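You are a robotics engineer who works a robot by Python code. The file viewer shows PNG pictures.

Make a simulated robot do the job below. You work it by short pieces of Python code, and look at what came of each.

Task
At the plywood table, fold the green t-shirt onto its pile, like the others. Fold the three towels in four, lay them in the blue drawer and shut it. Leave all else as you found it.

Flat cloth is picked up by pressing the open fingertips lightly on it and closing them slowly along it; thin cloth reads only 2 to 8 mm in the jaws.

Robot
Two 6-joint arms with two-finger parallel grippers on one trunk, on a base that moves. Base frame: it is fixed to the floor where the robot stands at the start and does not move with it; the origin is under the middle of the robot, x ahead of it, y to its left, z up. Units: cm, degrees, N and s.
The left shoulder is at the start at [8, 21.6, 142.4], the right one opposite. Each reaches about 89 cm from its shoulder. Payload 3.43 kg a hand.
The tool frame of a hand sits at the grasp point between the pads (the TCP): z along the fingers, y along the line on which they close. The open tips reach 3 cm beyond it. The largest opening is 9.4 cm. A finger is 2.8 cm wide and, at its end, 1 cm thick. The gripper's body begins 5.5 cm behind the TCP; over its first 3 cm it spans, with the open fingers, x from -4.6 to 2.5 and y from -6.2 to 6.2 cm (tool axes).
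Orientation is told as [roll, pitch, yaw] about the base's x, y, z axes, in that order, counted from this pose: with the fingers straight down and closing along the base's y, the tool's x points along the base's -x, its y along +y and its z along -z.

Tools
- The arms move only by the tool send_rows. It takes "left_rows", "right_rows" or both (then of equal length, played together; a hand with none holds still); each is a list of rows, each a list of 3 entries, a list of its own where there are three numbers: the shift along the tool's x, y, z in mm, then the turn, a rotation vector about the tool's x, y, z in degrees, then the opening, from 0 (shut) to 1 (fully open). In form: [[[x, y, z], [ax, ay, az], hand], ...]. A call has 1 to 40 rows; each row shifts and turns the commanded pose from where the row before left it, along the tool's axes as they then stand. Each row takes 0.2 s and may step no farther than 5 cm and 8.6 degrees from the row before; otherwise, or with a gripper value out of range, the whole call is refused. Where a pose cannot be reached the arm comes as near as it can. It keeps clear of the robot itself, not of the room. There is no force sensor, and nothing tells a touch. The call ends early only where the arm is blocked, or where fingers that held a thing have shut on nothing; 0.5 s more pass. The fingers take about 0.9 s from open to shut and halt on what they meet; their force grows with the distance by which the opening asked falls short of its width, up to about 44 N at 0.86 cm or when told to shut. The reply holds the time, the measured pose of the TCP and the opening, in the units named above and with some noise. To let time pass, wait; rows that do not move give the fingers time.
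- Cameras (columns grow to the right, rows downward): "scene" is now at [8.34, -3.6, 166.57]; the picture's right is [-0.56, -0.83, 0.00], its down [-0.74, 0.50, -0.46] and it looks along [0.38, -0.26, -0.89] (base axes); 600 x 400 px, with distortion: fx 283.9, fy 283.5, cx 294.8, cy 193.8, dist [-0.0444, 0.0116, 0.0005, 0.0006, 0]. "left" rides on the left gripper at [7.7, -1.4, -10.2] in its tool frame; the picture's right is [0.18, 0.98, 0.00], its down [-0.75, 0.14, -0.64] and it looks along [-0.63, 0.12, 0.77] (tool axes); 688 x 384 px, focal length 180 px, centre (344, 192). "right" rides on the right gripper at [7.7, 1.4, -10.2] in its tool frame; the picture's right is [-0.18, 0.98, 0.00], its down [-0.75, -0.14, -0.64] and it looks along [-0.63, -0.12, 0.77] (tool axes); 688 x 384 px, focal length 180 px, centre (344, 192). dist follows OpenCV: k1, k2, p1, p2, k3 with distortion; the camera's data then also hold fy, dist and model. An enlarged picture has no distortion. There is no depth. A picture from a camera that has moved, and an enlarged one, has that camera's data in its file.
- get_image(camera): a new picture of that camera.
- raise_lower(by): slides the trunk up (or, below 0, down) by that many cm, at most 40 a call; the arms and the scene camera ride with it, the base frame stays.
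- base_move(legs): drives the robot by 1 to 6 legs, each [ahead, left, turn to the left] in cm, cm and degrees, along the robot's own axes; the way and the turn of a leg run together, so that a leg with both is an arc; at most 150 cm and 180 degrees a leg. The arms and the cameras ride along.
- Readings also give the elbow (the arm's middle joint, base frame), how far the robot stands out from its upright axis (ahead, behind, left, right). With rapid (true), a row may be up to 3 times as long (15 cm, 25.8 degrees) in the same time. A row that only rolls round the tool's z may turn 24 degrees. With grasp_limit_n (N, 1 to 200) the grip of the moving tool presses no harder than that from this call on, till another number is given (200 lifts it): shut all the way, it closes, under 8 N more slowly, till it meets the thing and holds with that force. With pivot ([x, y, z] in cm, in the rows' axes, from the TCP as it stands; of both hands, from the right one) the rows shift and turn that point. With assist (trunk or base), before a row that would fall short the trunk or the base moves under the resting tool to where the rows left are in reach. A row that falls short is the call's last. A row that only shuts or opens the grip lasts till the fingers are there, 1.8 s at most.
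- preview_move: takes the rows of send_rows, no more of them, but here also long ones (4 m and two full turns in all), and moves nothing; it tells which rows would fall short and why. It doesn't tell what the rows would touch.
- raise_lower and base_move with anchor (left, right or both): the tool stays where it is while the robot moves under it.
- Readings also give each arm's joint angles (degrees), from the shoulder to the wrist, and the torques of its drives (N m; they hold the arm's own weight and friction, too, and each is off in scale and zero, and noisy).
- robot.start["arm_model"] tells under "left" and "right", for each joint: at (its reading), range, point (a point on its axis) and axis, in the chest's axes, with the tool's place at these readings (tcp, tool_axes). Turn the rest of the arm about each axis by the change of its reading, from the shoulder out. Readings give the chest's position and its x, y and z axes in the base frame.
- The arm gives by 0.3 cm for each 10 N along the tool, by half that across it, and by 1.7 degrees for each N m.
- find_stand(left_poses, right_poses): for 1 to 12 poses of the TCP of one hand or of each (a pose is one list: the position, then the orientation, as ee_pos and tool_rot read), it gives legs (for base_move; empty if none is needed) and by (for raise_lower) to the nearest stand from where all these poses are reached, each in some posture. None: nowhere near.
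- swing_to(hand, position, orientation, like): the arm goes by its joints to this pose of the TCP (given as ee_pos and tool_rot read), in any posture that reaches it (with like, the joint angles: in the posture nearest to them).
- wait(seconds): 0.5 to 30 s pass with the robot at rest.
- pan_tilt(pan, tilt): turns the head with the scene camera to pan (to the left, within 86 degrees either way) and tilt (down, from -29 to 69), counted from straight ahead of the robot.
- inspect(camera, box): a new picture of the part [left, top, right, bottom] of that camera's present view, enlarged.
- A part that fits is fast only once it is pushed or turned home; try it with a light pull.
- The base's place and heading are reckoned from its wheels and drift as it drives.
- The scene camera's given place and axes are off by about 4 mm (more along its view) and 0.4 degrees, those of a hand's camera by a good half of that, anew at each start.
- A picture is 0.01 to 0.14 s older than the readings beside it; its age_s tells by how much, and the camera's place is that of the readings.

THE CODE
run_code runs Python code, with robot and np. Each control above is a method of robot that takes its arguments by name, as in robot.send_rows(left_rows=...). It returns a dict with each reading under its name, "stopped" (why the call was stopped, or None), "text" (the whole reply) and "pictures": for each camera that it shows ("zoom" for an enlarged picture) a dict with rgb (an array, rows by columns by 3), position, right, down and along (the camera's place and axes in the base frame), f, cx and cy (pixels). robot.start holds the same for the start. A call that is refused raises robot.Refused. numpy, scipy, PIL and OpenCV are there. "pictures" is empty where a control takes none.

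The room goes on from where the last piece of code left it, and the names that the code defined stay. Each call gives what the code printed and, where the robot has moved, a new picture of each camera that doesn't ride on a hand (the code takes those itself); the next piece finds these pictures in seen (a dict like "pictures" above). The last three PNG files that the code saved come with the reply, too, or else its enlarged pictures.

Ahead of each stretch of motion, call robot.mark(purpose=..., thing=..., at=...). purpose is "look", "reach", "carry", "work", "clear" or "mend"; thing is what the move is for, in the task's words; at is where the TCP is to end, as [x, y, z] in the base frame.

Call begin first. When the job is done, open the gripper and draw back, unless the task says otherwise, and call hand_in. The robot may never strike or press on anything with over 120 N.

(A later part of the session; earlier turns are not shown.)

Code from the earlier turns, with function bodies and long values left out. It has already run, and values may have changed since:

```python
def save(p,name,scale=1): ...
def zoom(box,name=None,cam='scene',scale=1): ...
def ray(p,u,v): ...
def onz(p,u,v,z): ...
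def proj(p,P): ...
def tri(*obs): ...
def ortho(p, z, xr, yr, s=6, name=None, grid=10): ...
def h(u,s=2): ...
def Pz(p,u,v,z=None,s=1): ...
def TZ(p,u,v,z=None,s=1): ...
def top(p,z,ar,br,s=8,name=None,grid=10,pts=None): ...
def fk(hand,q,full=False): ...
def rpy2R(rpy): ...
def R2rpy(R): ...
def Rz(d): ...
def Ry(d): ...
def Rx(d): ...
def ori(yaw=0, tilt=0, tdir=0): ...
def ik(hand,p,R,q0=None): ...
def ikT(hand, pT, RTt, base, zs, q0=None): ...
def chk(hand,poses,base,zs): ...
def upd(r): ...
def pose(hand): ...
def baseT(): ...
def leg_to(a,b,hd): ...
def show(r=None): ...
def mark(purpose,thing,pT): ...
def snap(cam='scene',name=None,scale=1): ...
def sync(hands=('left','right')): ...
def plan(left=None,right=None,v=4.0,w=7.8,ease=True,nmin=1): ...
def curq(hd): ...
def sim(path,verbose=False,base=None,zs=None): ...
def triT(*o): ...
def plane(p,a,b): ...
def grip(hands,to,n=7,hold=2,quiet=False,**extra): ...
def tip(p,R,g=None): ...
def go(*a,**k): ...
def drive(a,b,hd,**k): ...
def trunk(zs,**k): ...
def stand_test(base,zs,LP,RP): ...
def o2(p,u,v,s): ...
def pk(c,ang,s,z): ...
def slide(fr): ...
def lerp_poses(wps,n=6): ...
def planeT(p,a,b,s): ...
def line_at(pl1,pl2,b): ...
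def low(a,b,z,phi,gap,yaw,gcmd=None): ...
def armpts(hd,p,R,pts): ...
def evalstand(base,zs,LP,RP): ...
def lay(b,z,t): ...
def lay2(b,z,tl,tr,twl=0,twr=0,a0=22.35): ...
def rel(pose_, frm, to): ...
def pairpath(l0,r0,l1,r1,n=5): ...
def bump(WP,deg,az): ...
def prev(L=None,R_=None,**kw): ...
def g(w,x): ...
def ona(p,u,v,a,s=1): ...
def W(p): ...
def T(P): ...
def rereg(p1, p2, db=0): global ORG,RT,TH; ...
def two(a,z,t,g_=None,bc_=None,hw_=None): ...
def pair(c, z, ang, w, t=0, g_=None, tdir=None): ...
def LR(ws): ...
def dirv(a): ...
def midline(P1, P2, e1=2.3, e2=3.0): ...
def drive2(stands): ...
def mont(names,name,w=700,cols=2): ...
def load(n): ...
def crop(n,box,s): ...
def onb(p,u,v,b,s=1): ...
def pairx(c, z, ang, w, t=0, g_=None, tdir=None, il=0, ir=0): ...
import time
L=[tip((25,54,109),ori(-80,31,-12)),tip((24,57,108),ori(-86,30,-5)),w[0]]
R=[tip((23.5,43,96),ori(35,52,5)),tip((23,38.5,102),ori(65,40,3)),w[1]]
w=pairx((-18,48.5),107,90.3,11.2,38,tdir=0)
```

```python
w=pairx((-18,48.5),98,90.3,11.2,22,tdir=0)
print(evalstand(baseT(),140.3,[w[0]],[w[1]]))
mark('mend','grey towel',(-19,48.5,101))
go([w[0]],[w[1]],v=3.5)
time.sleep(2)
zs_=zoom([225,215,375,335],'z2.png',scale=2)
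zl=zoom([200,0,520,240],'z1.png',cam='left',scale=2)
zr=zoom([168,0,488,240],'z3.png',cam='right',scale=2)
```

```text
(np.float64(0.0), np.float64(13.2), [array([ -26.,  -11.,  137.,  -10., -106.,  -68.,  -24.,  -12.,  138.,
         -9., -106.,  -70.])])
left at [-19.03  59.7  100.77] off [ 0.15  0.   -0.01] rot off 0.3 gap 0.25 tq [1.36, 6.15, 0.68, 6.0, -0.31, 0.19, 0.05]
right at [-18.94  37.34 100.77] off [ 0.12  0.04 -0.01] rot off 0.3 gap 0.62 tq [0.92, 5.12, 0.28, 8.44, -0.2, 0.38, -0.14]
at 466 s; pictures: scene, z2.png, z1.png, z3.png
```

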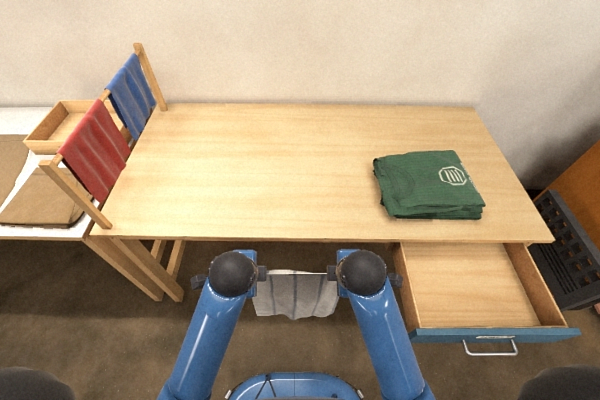

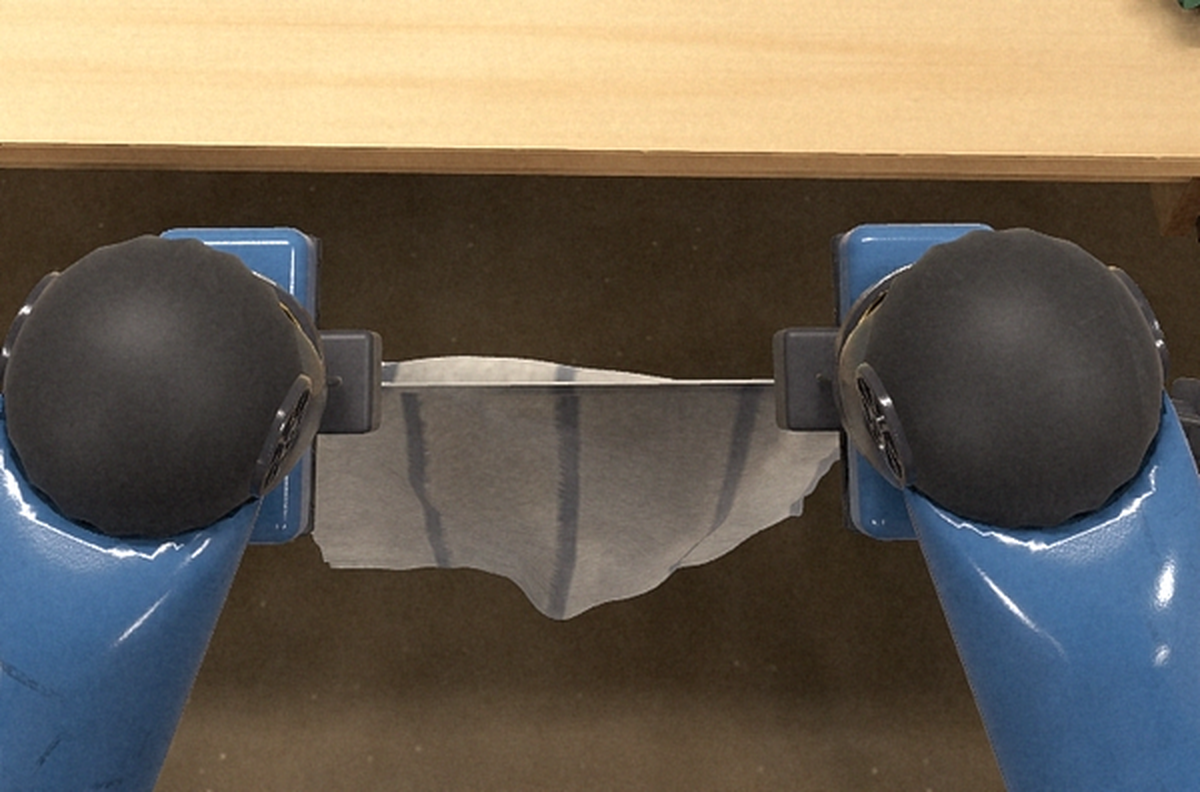

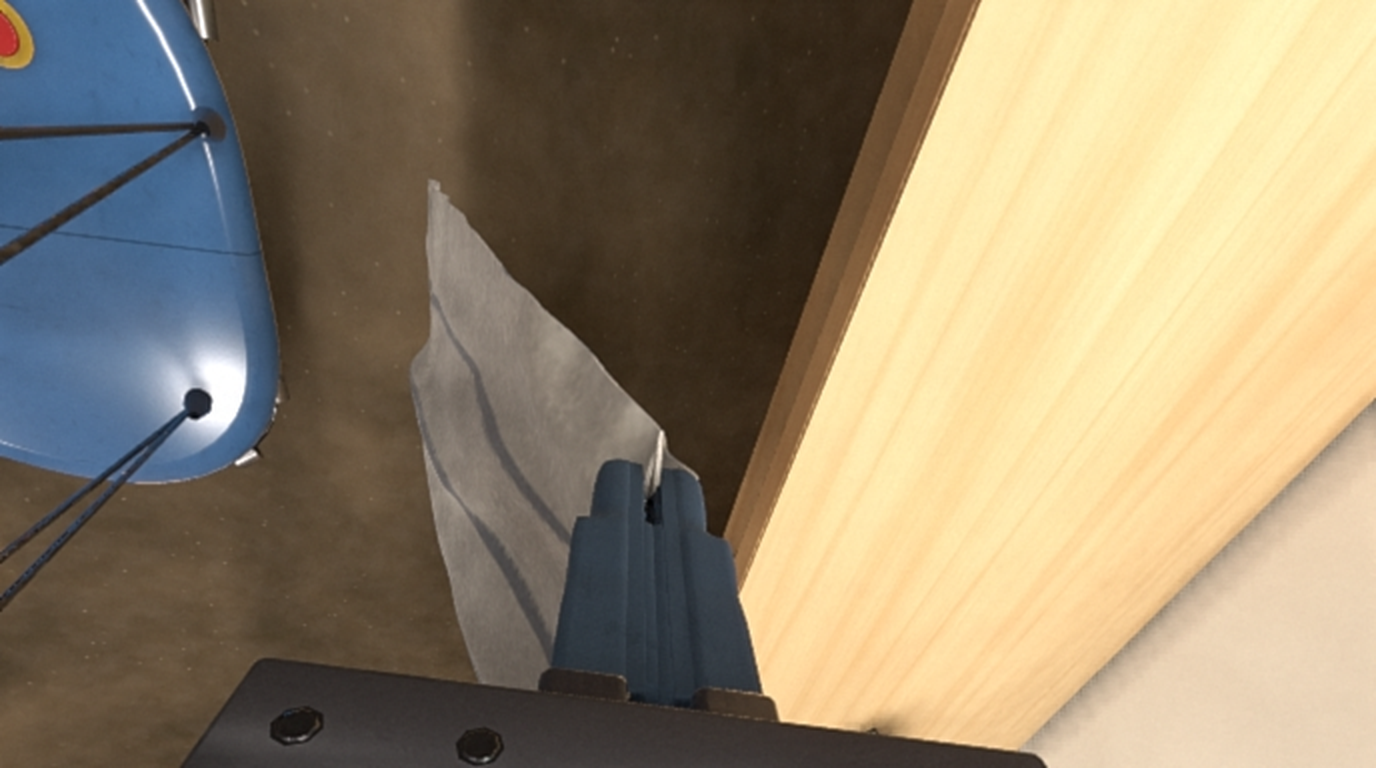

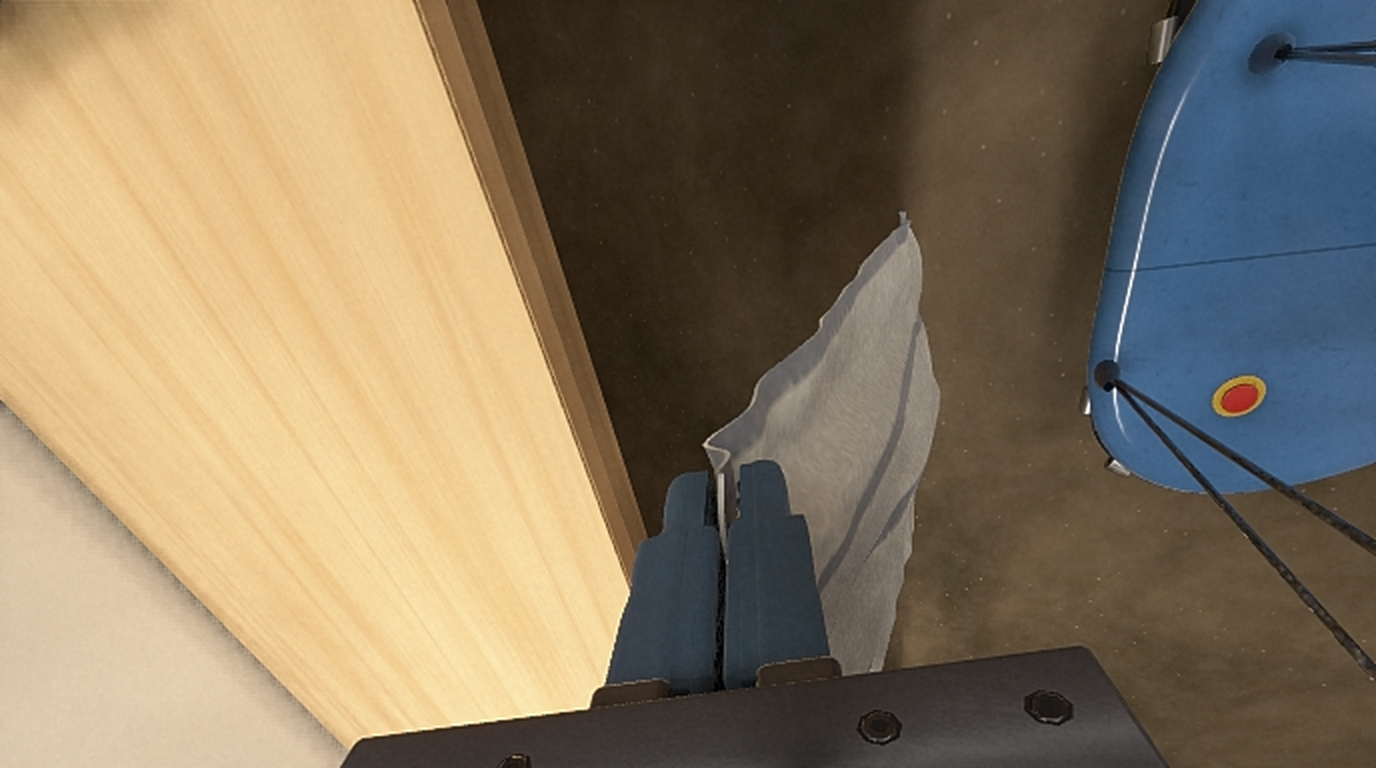

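```python
mark('mend','grey towel',(11,48.5,101))
drive(-26.7,48.8,0.3)
c=(pose('left')[0]+pose('right')[0])/2
ws=[pairx((21,48.5),100,93,11.3,22,tdir=0),pairx((29,49.5),103,104,11.3,23,tdir=8),pairx((34,51.5),104.5,116,11.3,24,tdir=20)]
print(evalstand(baseT(),140.3,*LR(ws))[:2])
mark('mend','grey towel',(33,51,107))
go(*LR(ws),v=3.2)
zs_=zoom([205,170,385,320],'z2.png',scale=2)
zl=zoom([110,10,450,200],'z1.png',cam='left',scale=2)
zr=zoom([238,10,578,200],'z3.png',cam='right',scale=2)
```

```text
base [-26.7  49.3   1.1]
(np.float64(0.0), np.float64(13.1))
left at [ 27.9   61.18 107.28] off [ 0.   -0.06  0.04] rot off 0.2 gap 0.25 tq [1.27, 15.34, 0.6, 5.6, -0.3, 0.38, 0.16]
right at [ 37.72  40.9  107.25] off [-0.09 -0.03  0.01] rot off 0.3 gap 0.62 tq [0.54, 18.72, 0.23, 8.85, -0.04, 0.86, -0.11]
at 473 s; pictures: scene, z2.png, z1.png, z3.png
```

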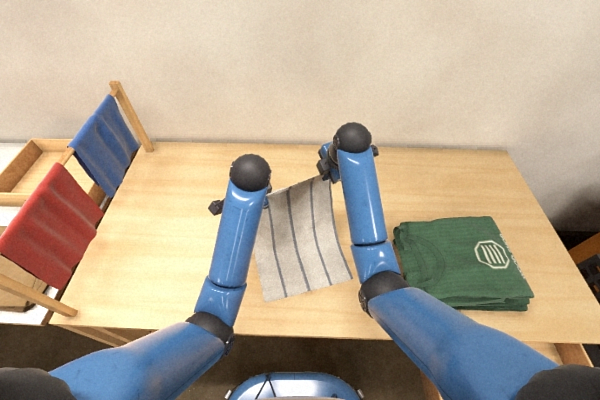

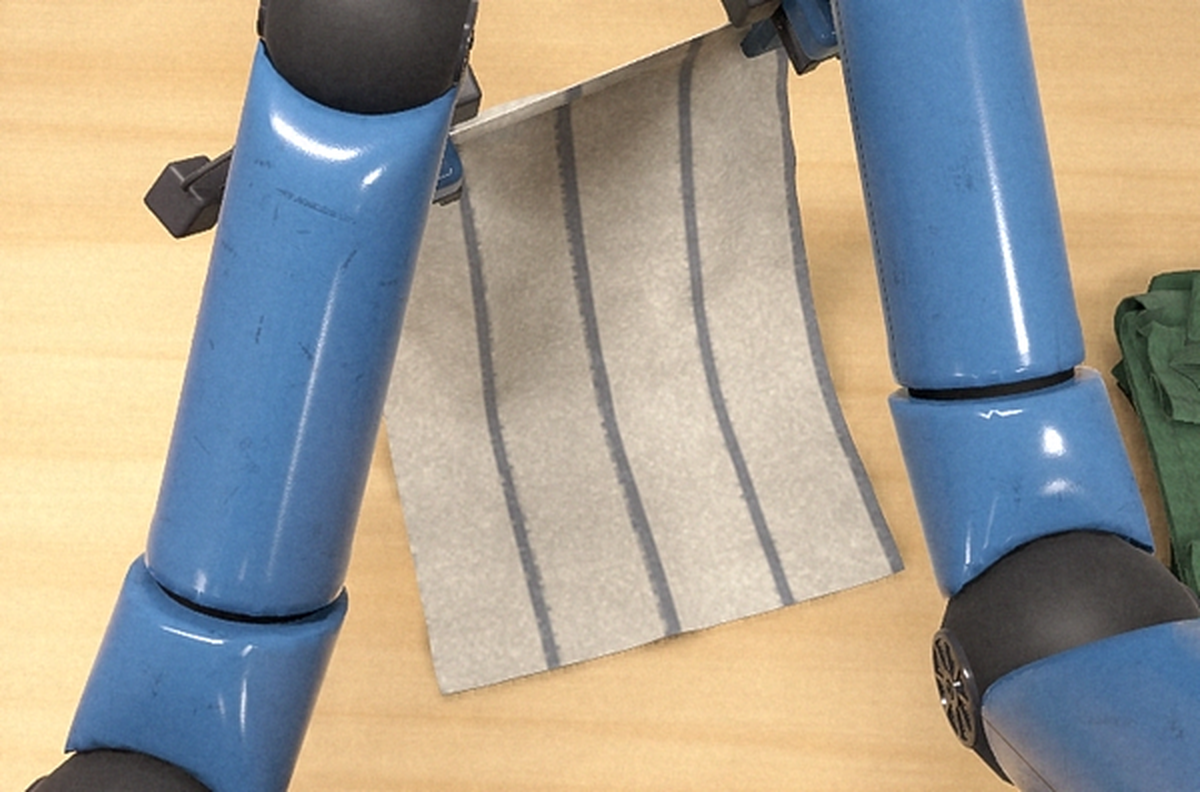

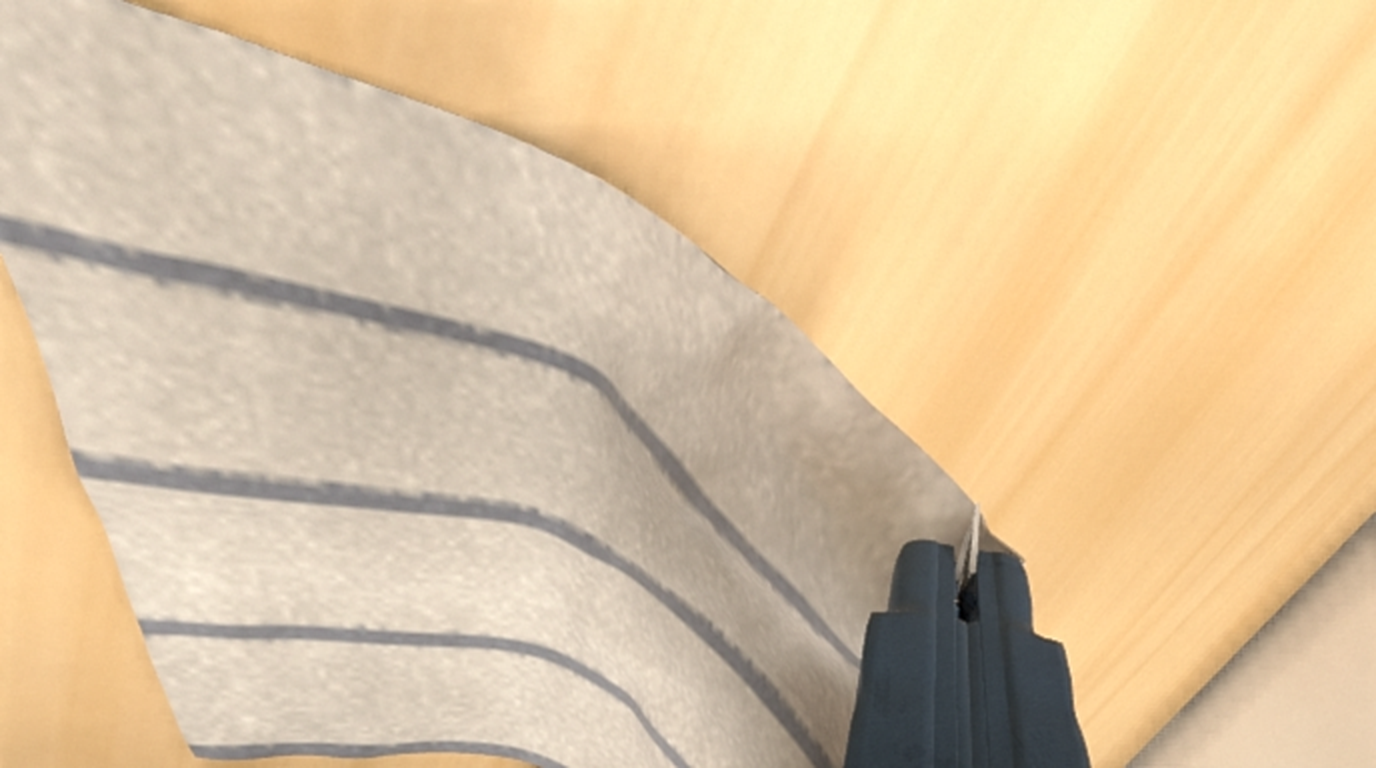

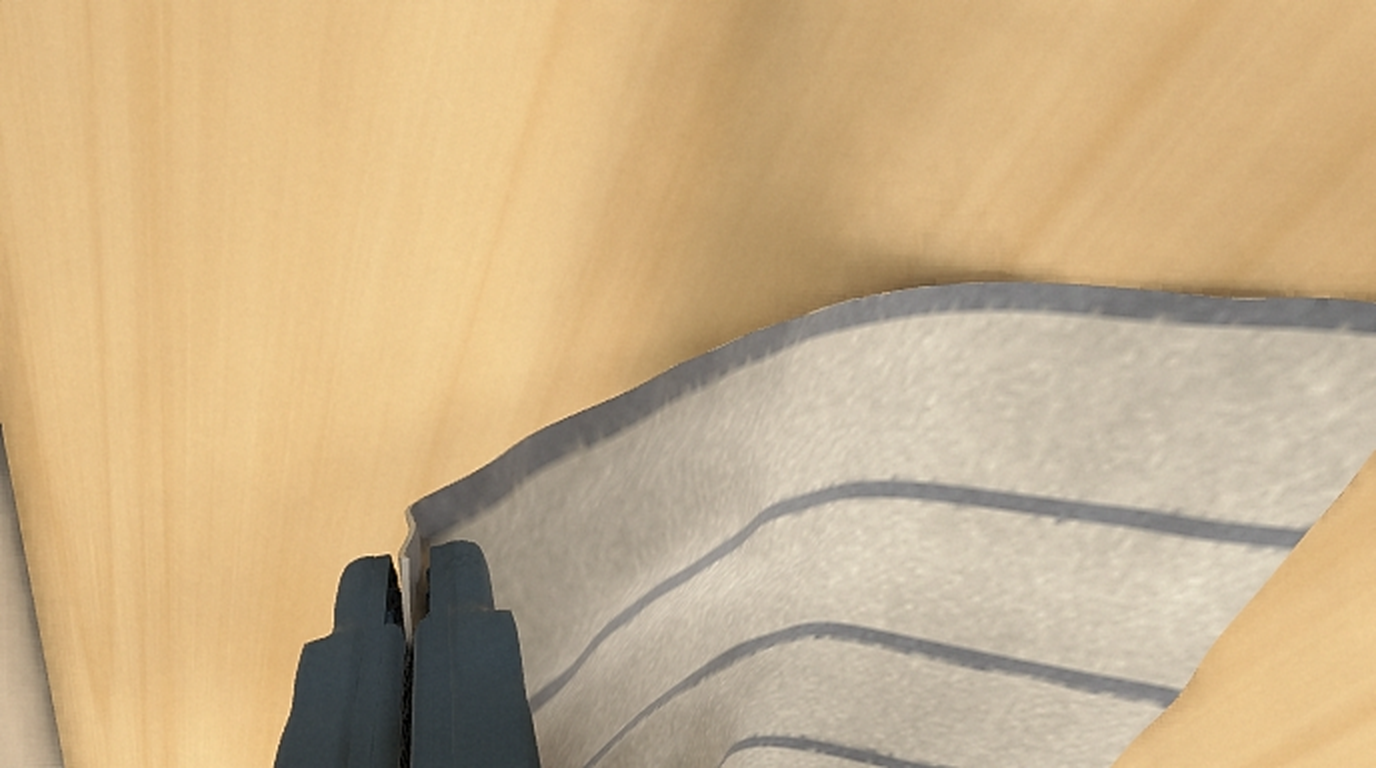

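```python
print(TZ(zs_,441,694,82.15,2),TZ(zs_,904,570,82.15,2))
sc=snap('scene'); print([TZ(sc,u,v,82) for u,v in ((130,327.5),(300,335),(480,340.5))])
z1=zoom([310,120,390,165],'z1.png',cam='left',scale=2)
z3=zoom([298,120,378,165],'z3.png',cam='right',scale=2)
z2=zoom([300,150,350,200],'z2.png',scale=2)
```

```text
[ 8.9 58.6 82.2] [16.4 32.3 82.2]
[array([ 0.9, 95.6, 82. ]), array([ 0.3, 48.3, 82. ]), array([-0.7, -0.5, 82. ])]
at 473 s; pictures: z1.png, z3.png, z2.png
```

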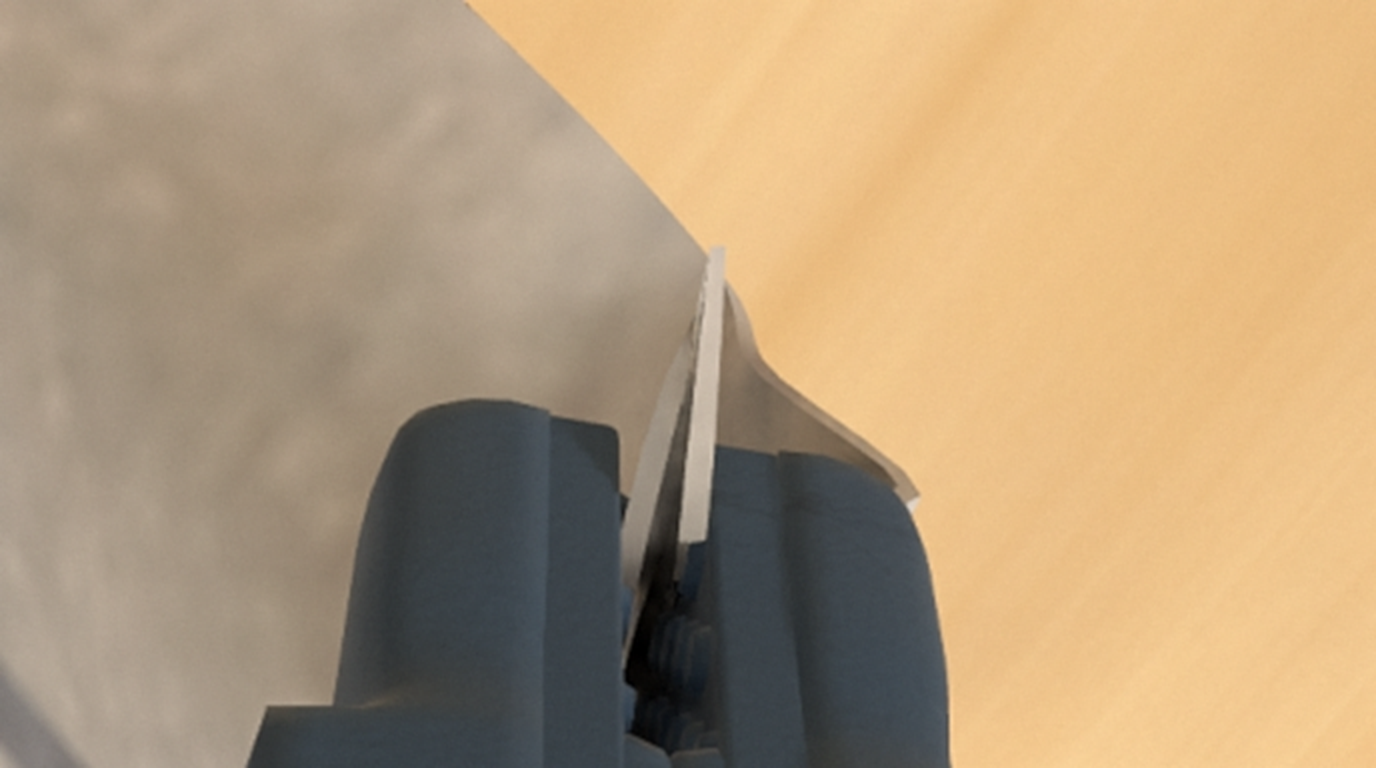

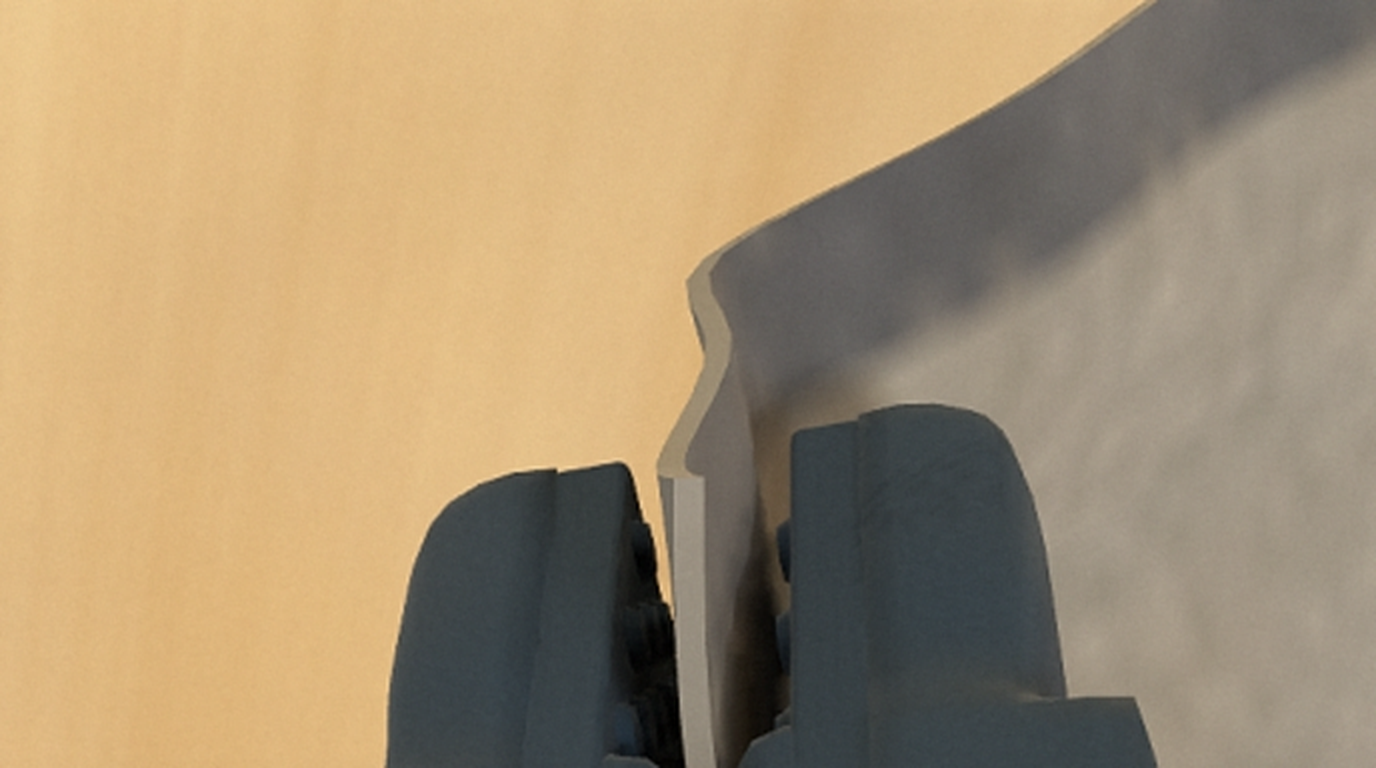

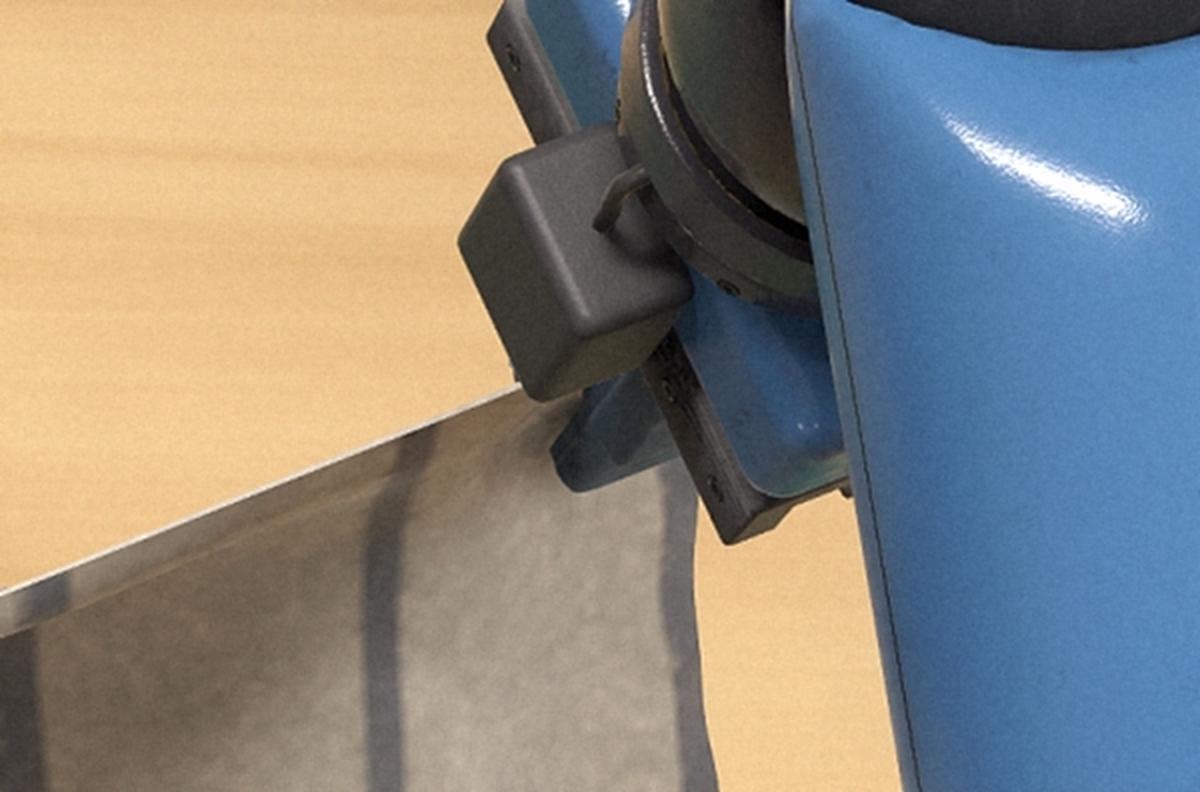

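```python
ws=[pairx((35,54.5),108,123,11.3,27,tdir=20)]
print(evalstand(baseT(),140.3,*LR(ws)))
mark('work','grey towel',(34,54,110))
go(*LR(ws),v=2.5)
zs_=zoom([195,160,385,320],'z2.png',scale=2)
zl=zoom([90,0,450,200],'z1.png',cam='left',scale=2)
zr=zoom([238,10,598,210],'z3.png',cam='right',scale=2)
```

```text
(np.float64(0.1), np.float64(12.8), [array([ -17.,   20.,  119.,  -17., -115.,  -52.,  -14.,   35.,   92.,
          2., -100., -107.])])
left at [ 27.56  63.5  110.63] off [-0.   -0.02 -0.04] rot off 0.2 gap 0.25 tq [0.56, 14.91, 0.63, 5.73, -0.4, 0.43, 0.12]
right at [ 39.82  44.54 110.68] off [-0.05 -0.02  0.01] rot off 0.3 gap 0.62 tq [0.34, 19.22, 0.22, 9.25, 0.05, 0.96, -0.09]
at 476 s; pictures: scene, z2.png, z1.png, z3.png
```

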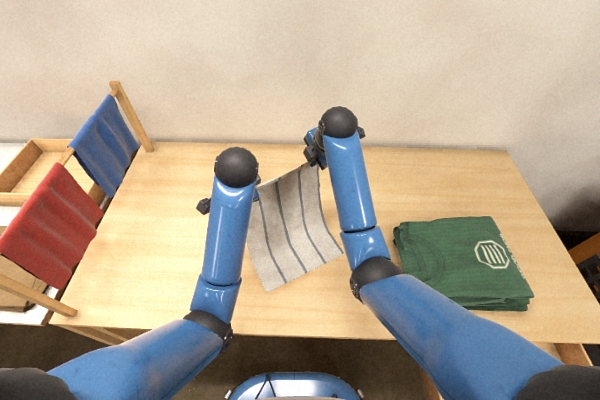

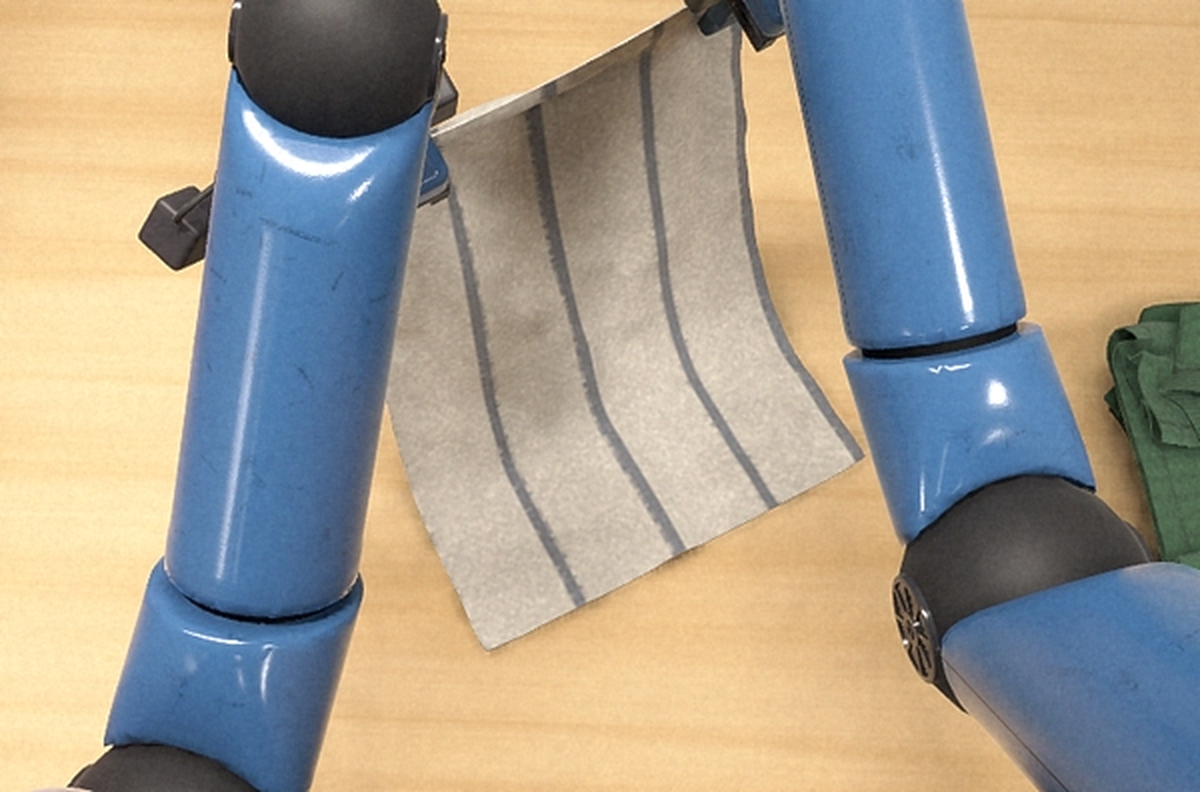

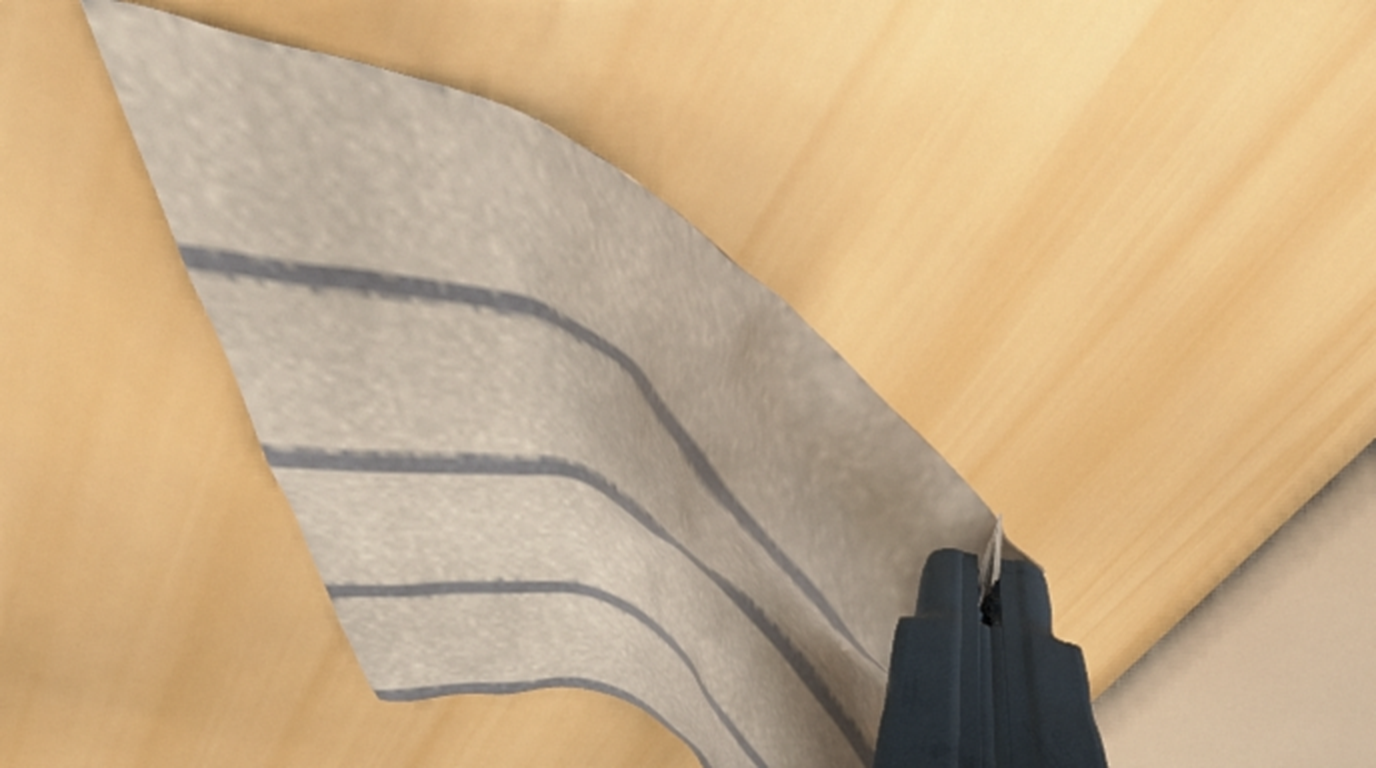

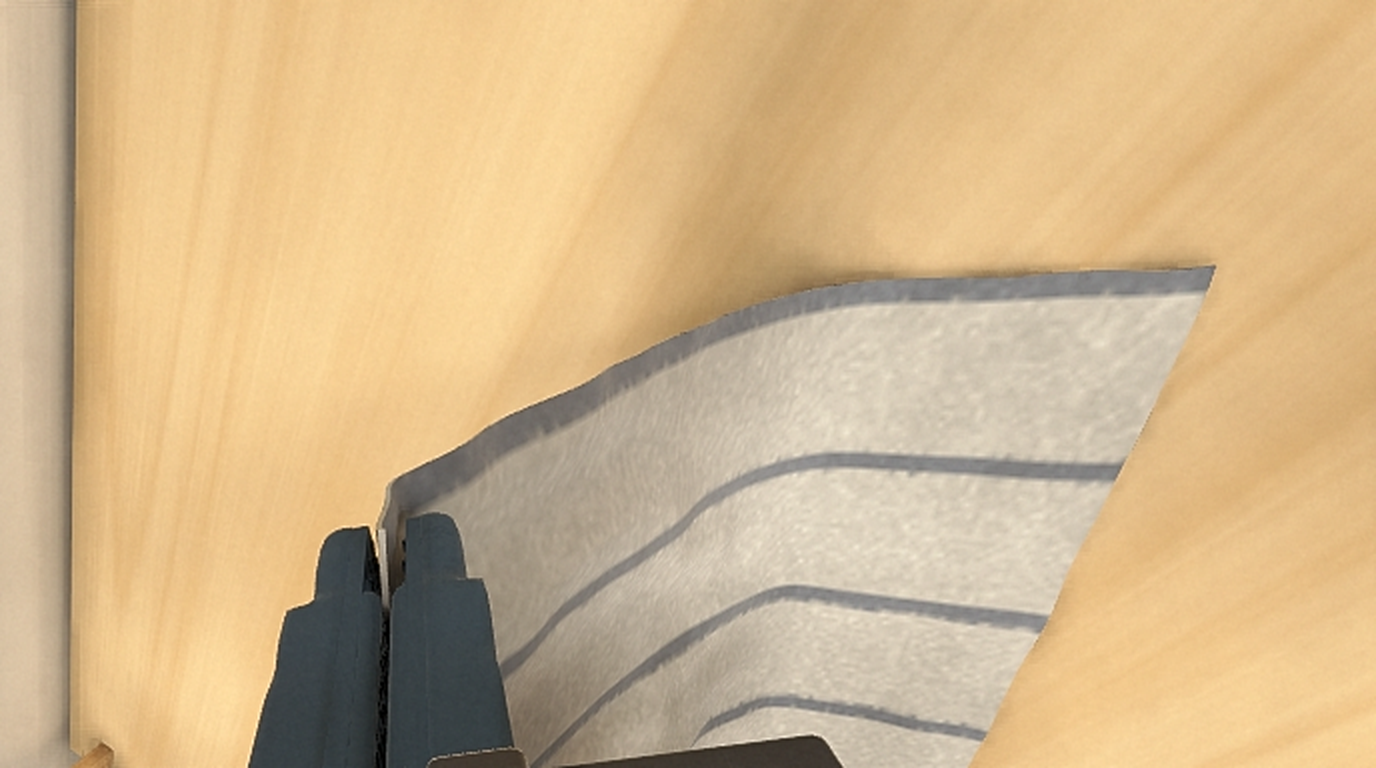

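```python
cl_=TZ(zs_,487,651,82.15,2)+[0.7,0.1,0];cr_=TZ(zr,1215,266,82.15,2);print(cl_,cr_,TZ(zs_,862,457,82.15,2),np.linalg.norm(cl_-cr_))
u=(cl_-cr_)[:2]/np.linalg.norm(cl_-cr_);ang=np.degrees(np.arctan2(u[1],u[0]));fw=dirv(ang-90);c0=(cl_+cr_)[:2]/2;print(ang,c0,fw)
ws=[pairx(c0+fw*x,82.2+hh,a_,11.3,t) for x,hh,a_,t in ((23.5,19,(ang+123)/2,27),(20,14,ang,28),(12.5,9,ang,30),(5.5,4,ang,33))]
print(evalstand(baseT(),140.3,*LR(ws))[:2])
mark('work','grey towel',(*(c0+fw*4),89))
go(*LR(ws),v=2.8)
zs_=zoom([205,190,385,320],'z2.png',scale=2)
zl=zoom([170,30,510,220],'z1.png',cam='left',scale=2)
zr=zoom([178,30,518,220],'z3.png',cam='right',scale=2)
```

```text
[12.4 58.3 82.2] [25.8 34.1 82.2] [24.9 34.5 82.2] 27.66224864323217
118.97413255155026 [19.1 46.2] [0.8748385 0.4844147]
(np.float64(0.0), np.float64(11.9))
left at [16.98 57.91 88.74] off [-0.03 -0.05  0.02] rot off 0.2 gap 0.25 tq [1.31, 8.19, 0.63, 6.61, -0.8, 0.04, 0.11]
right at [27.91 38.18 88.79] off [-0.05 -0.01  0.07] rot off 0.0 gap 0.62 tq [0.88, 10.6, 0.2, 10.56, -0.01, 0.92, -0.04]
at 480 s; pictures: scene, z2.png, z1.png, z3.png
```

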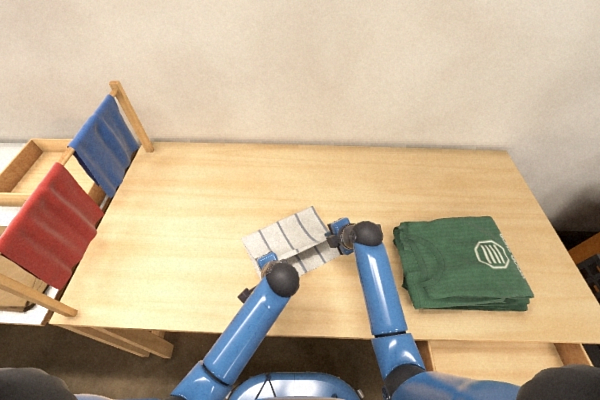

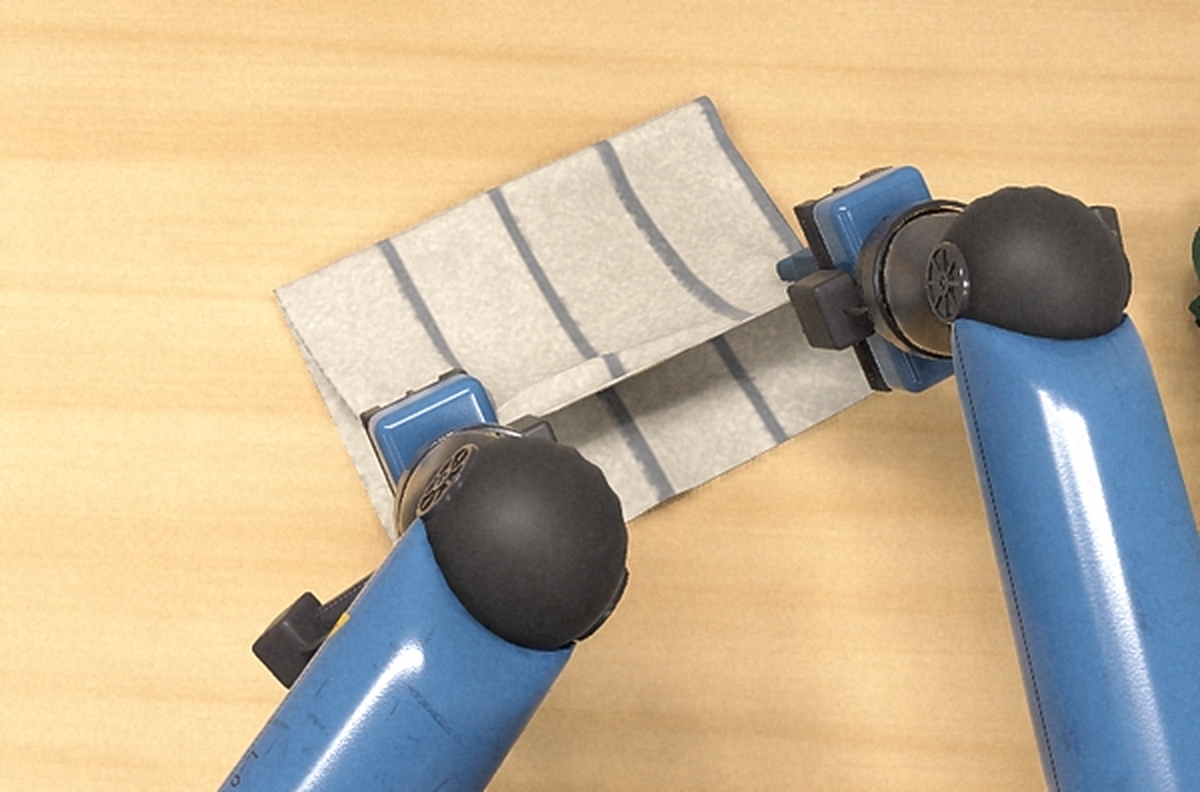

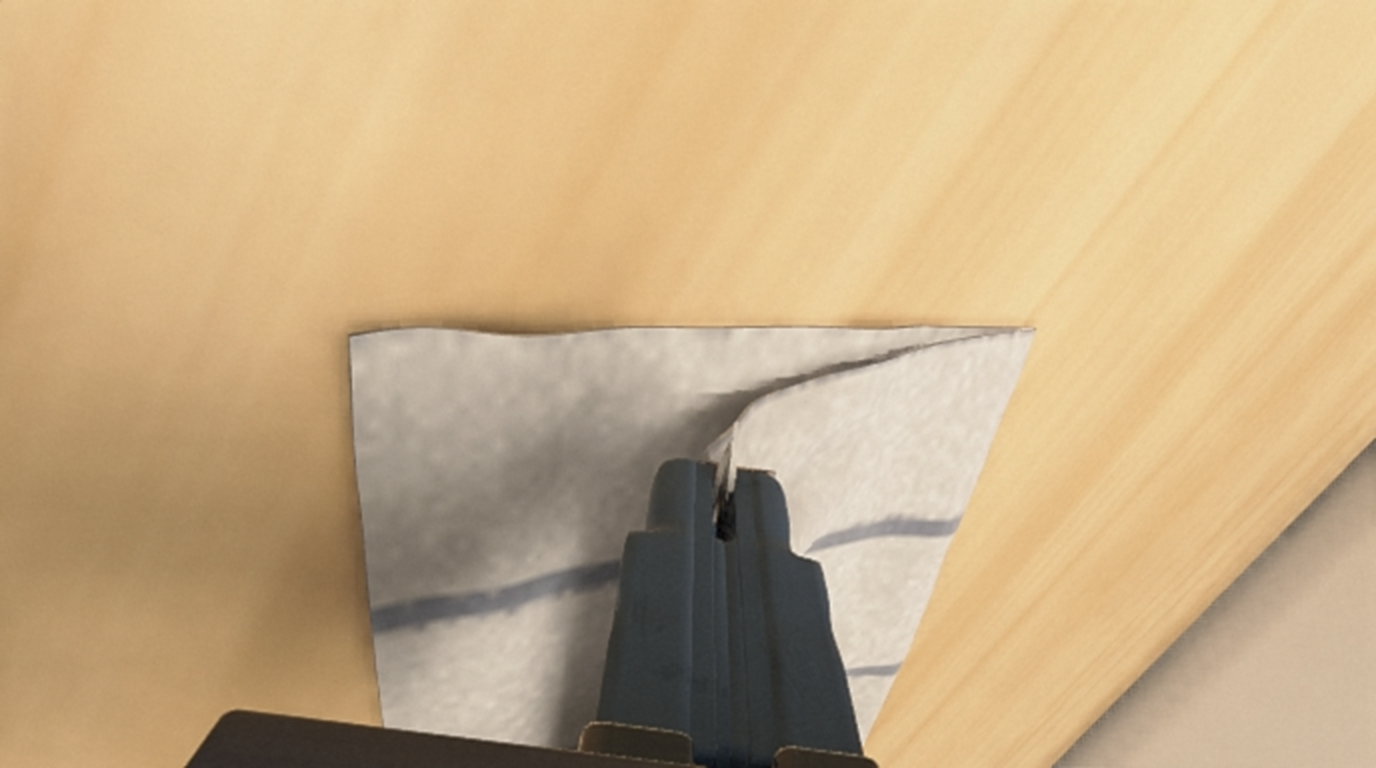

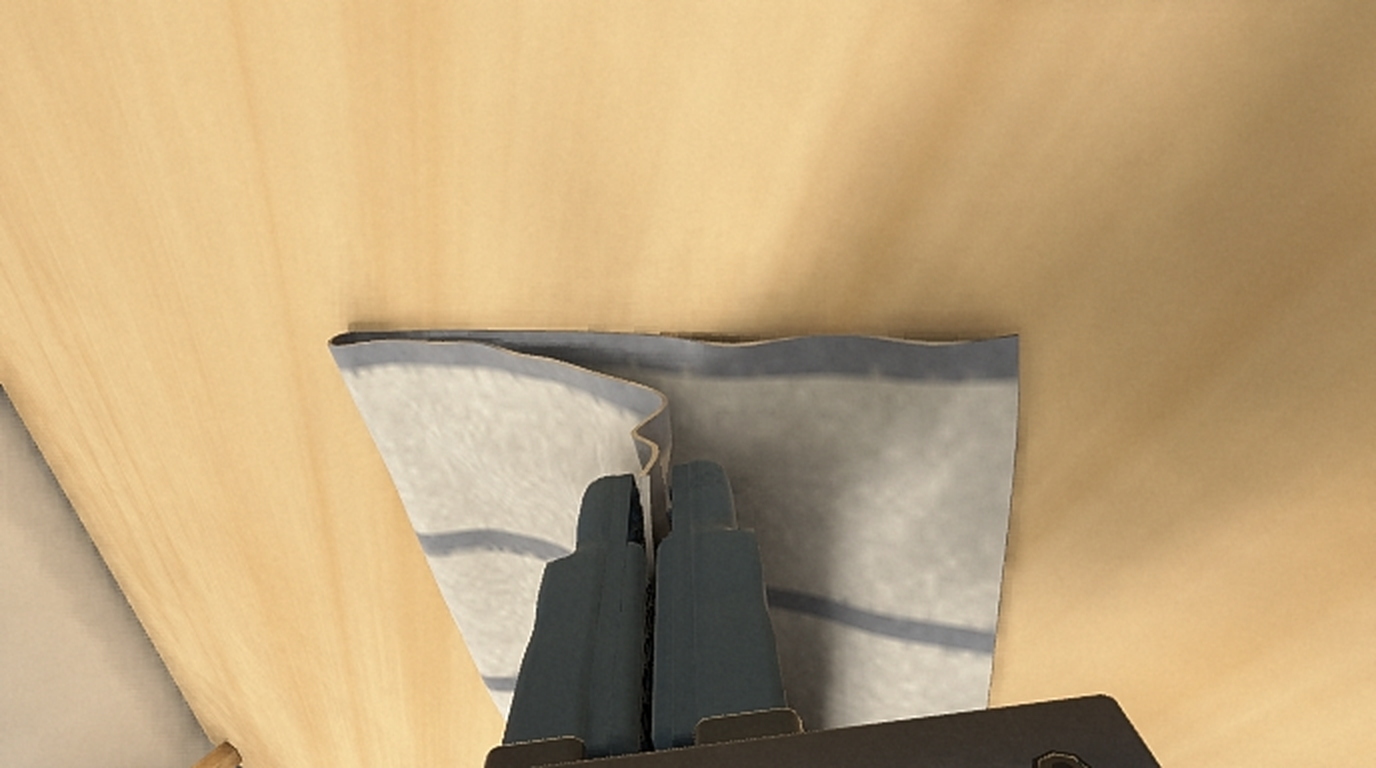

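```python
cl_=TZ(zl,349,336,82.2,2);cr_=TZ(zr,1018,335,82.2,2);sl_=TZ(zl,1036,329,82.8,2);sr_=TZ(zr,329,343,83,2);print(cl_,cr_,sl_,sr_,np.linalg.norm(sl_-cl_),np.linalg.norm(sr_-cr_))
u=(cl_-cr_)[:2]/np.linalg.norm(cl_-cr_);ang=np.degrees(np.arctan2(u[1],u[0]));fw=dirv(ang-90);c0=(cl_+cr_)[:2]/2+0.25*u
ws=[pairx(c0+fw*3.2,83.3,ang,11.4,38)]
mark('work','grey towel',(*(c0+fw*1.5),85.7))
go(*LR(ws),v=1.6)
zl=zoom([220,70,480,215],'z1.png',cam='left',scale=2)
zr=zoom([208,70,468,215],'z3.png',cam='right',scale=2)
```

```text
[12.2 58.2 82.2] [25.9 34.1 82.2] [29.1 67.9 82.8] [43.5 43.8 83. ] 19.495127596402135 20.111936754077167
left at [14.46 56.89 85.66] off [-0.01 -0.06 -0.  ] rot off 0.2 gap 0.25 tq [1.04, 5.54, 0.71, 6.12, -0.93, -0.31, 0.18]
right at [25.67 37.18 85.74] off [-0.07  0.05  0.08] rot off 0.3 gap 0.62 tq [1.53, 9.19, 0.23, 10.49, -0.1, 1.28, -0.05]
at 481 s; pictures: scene, z1.png, z3.png
```

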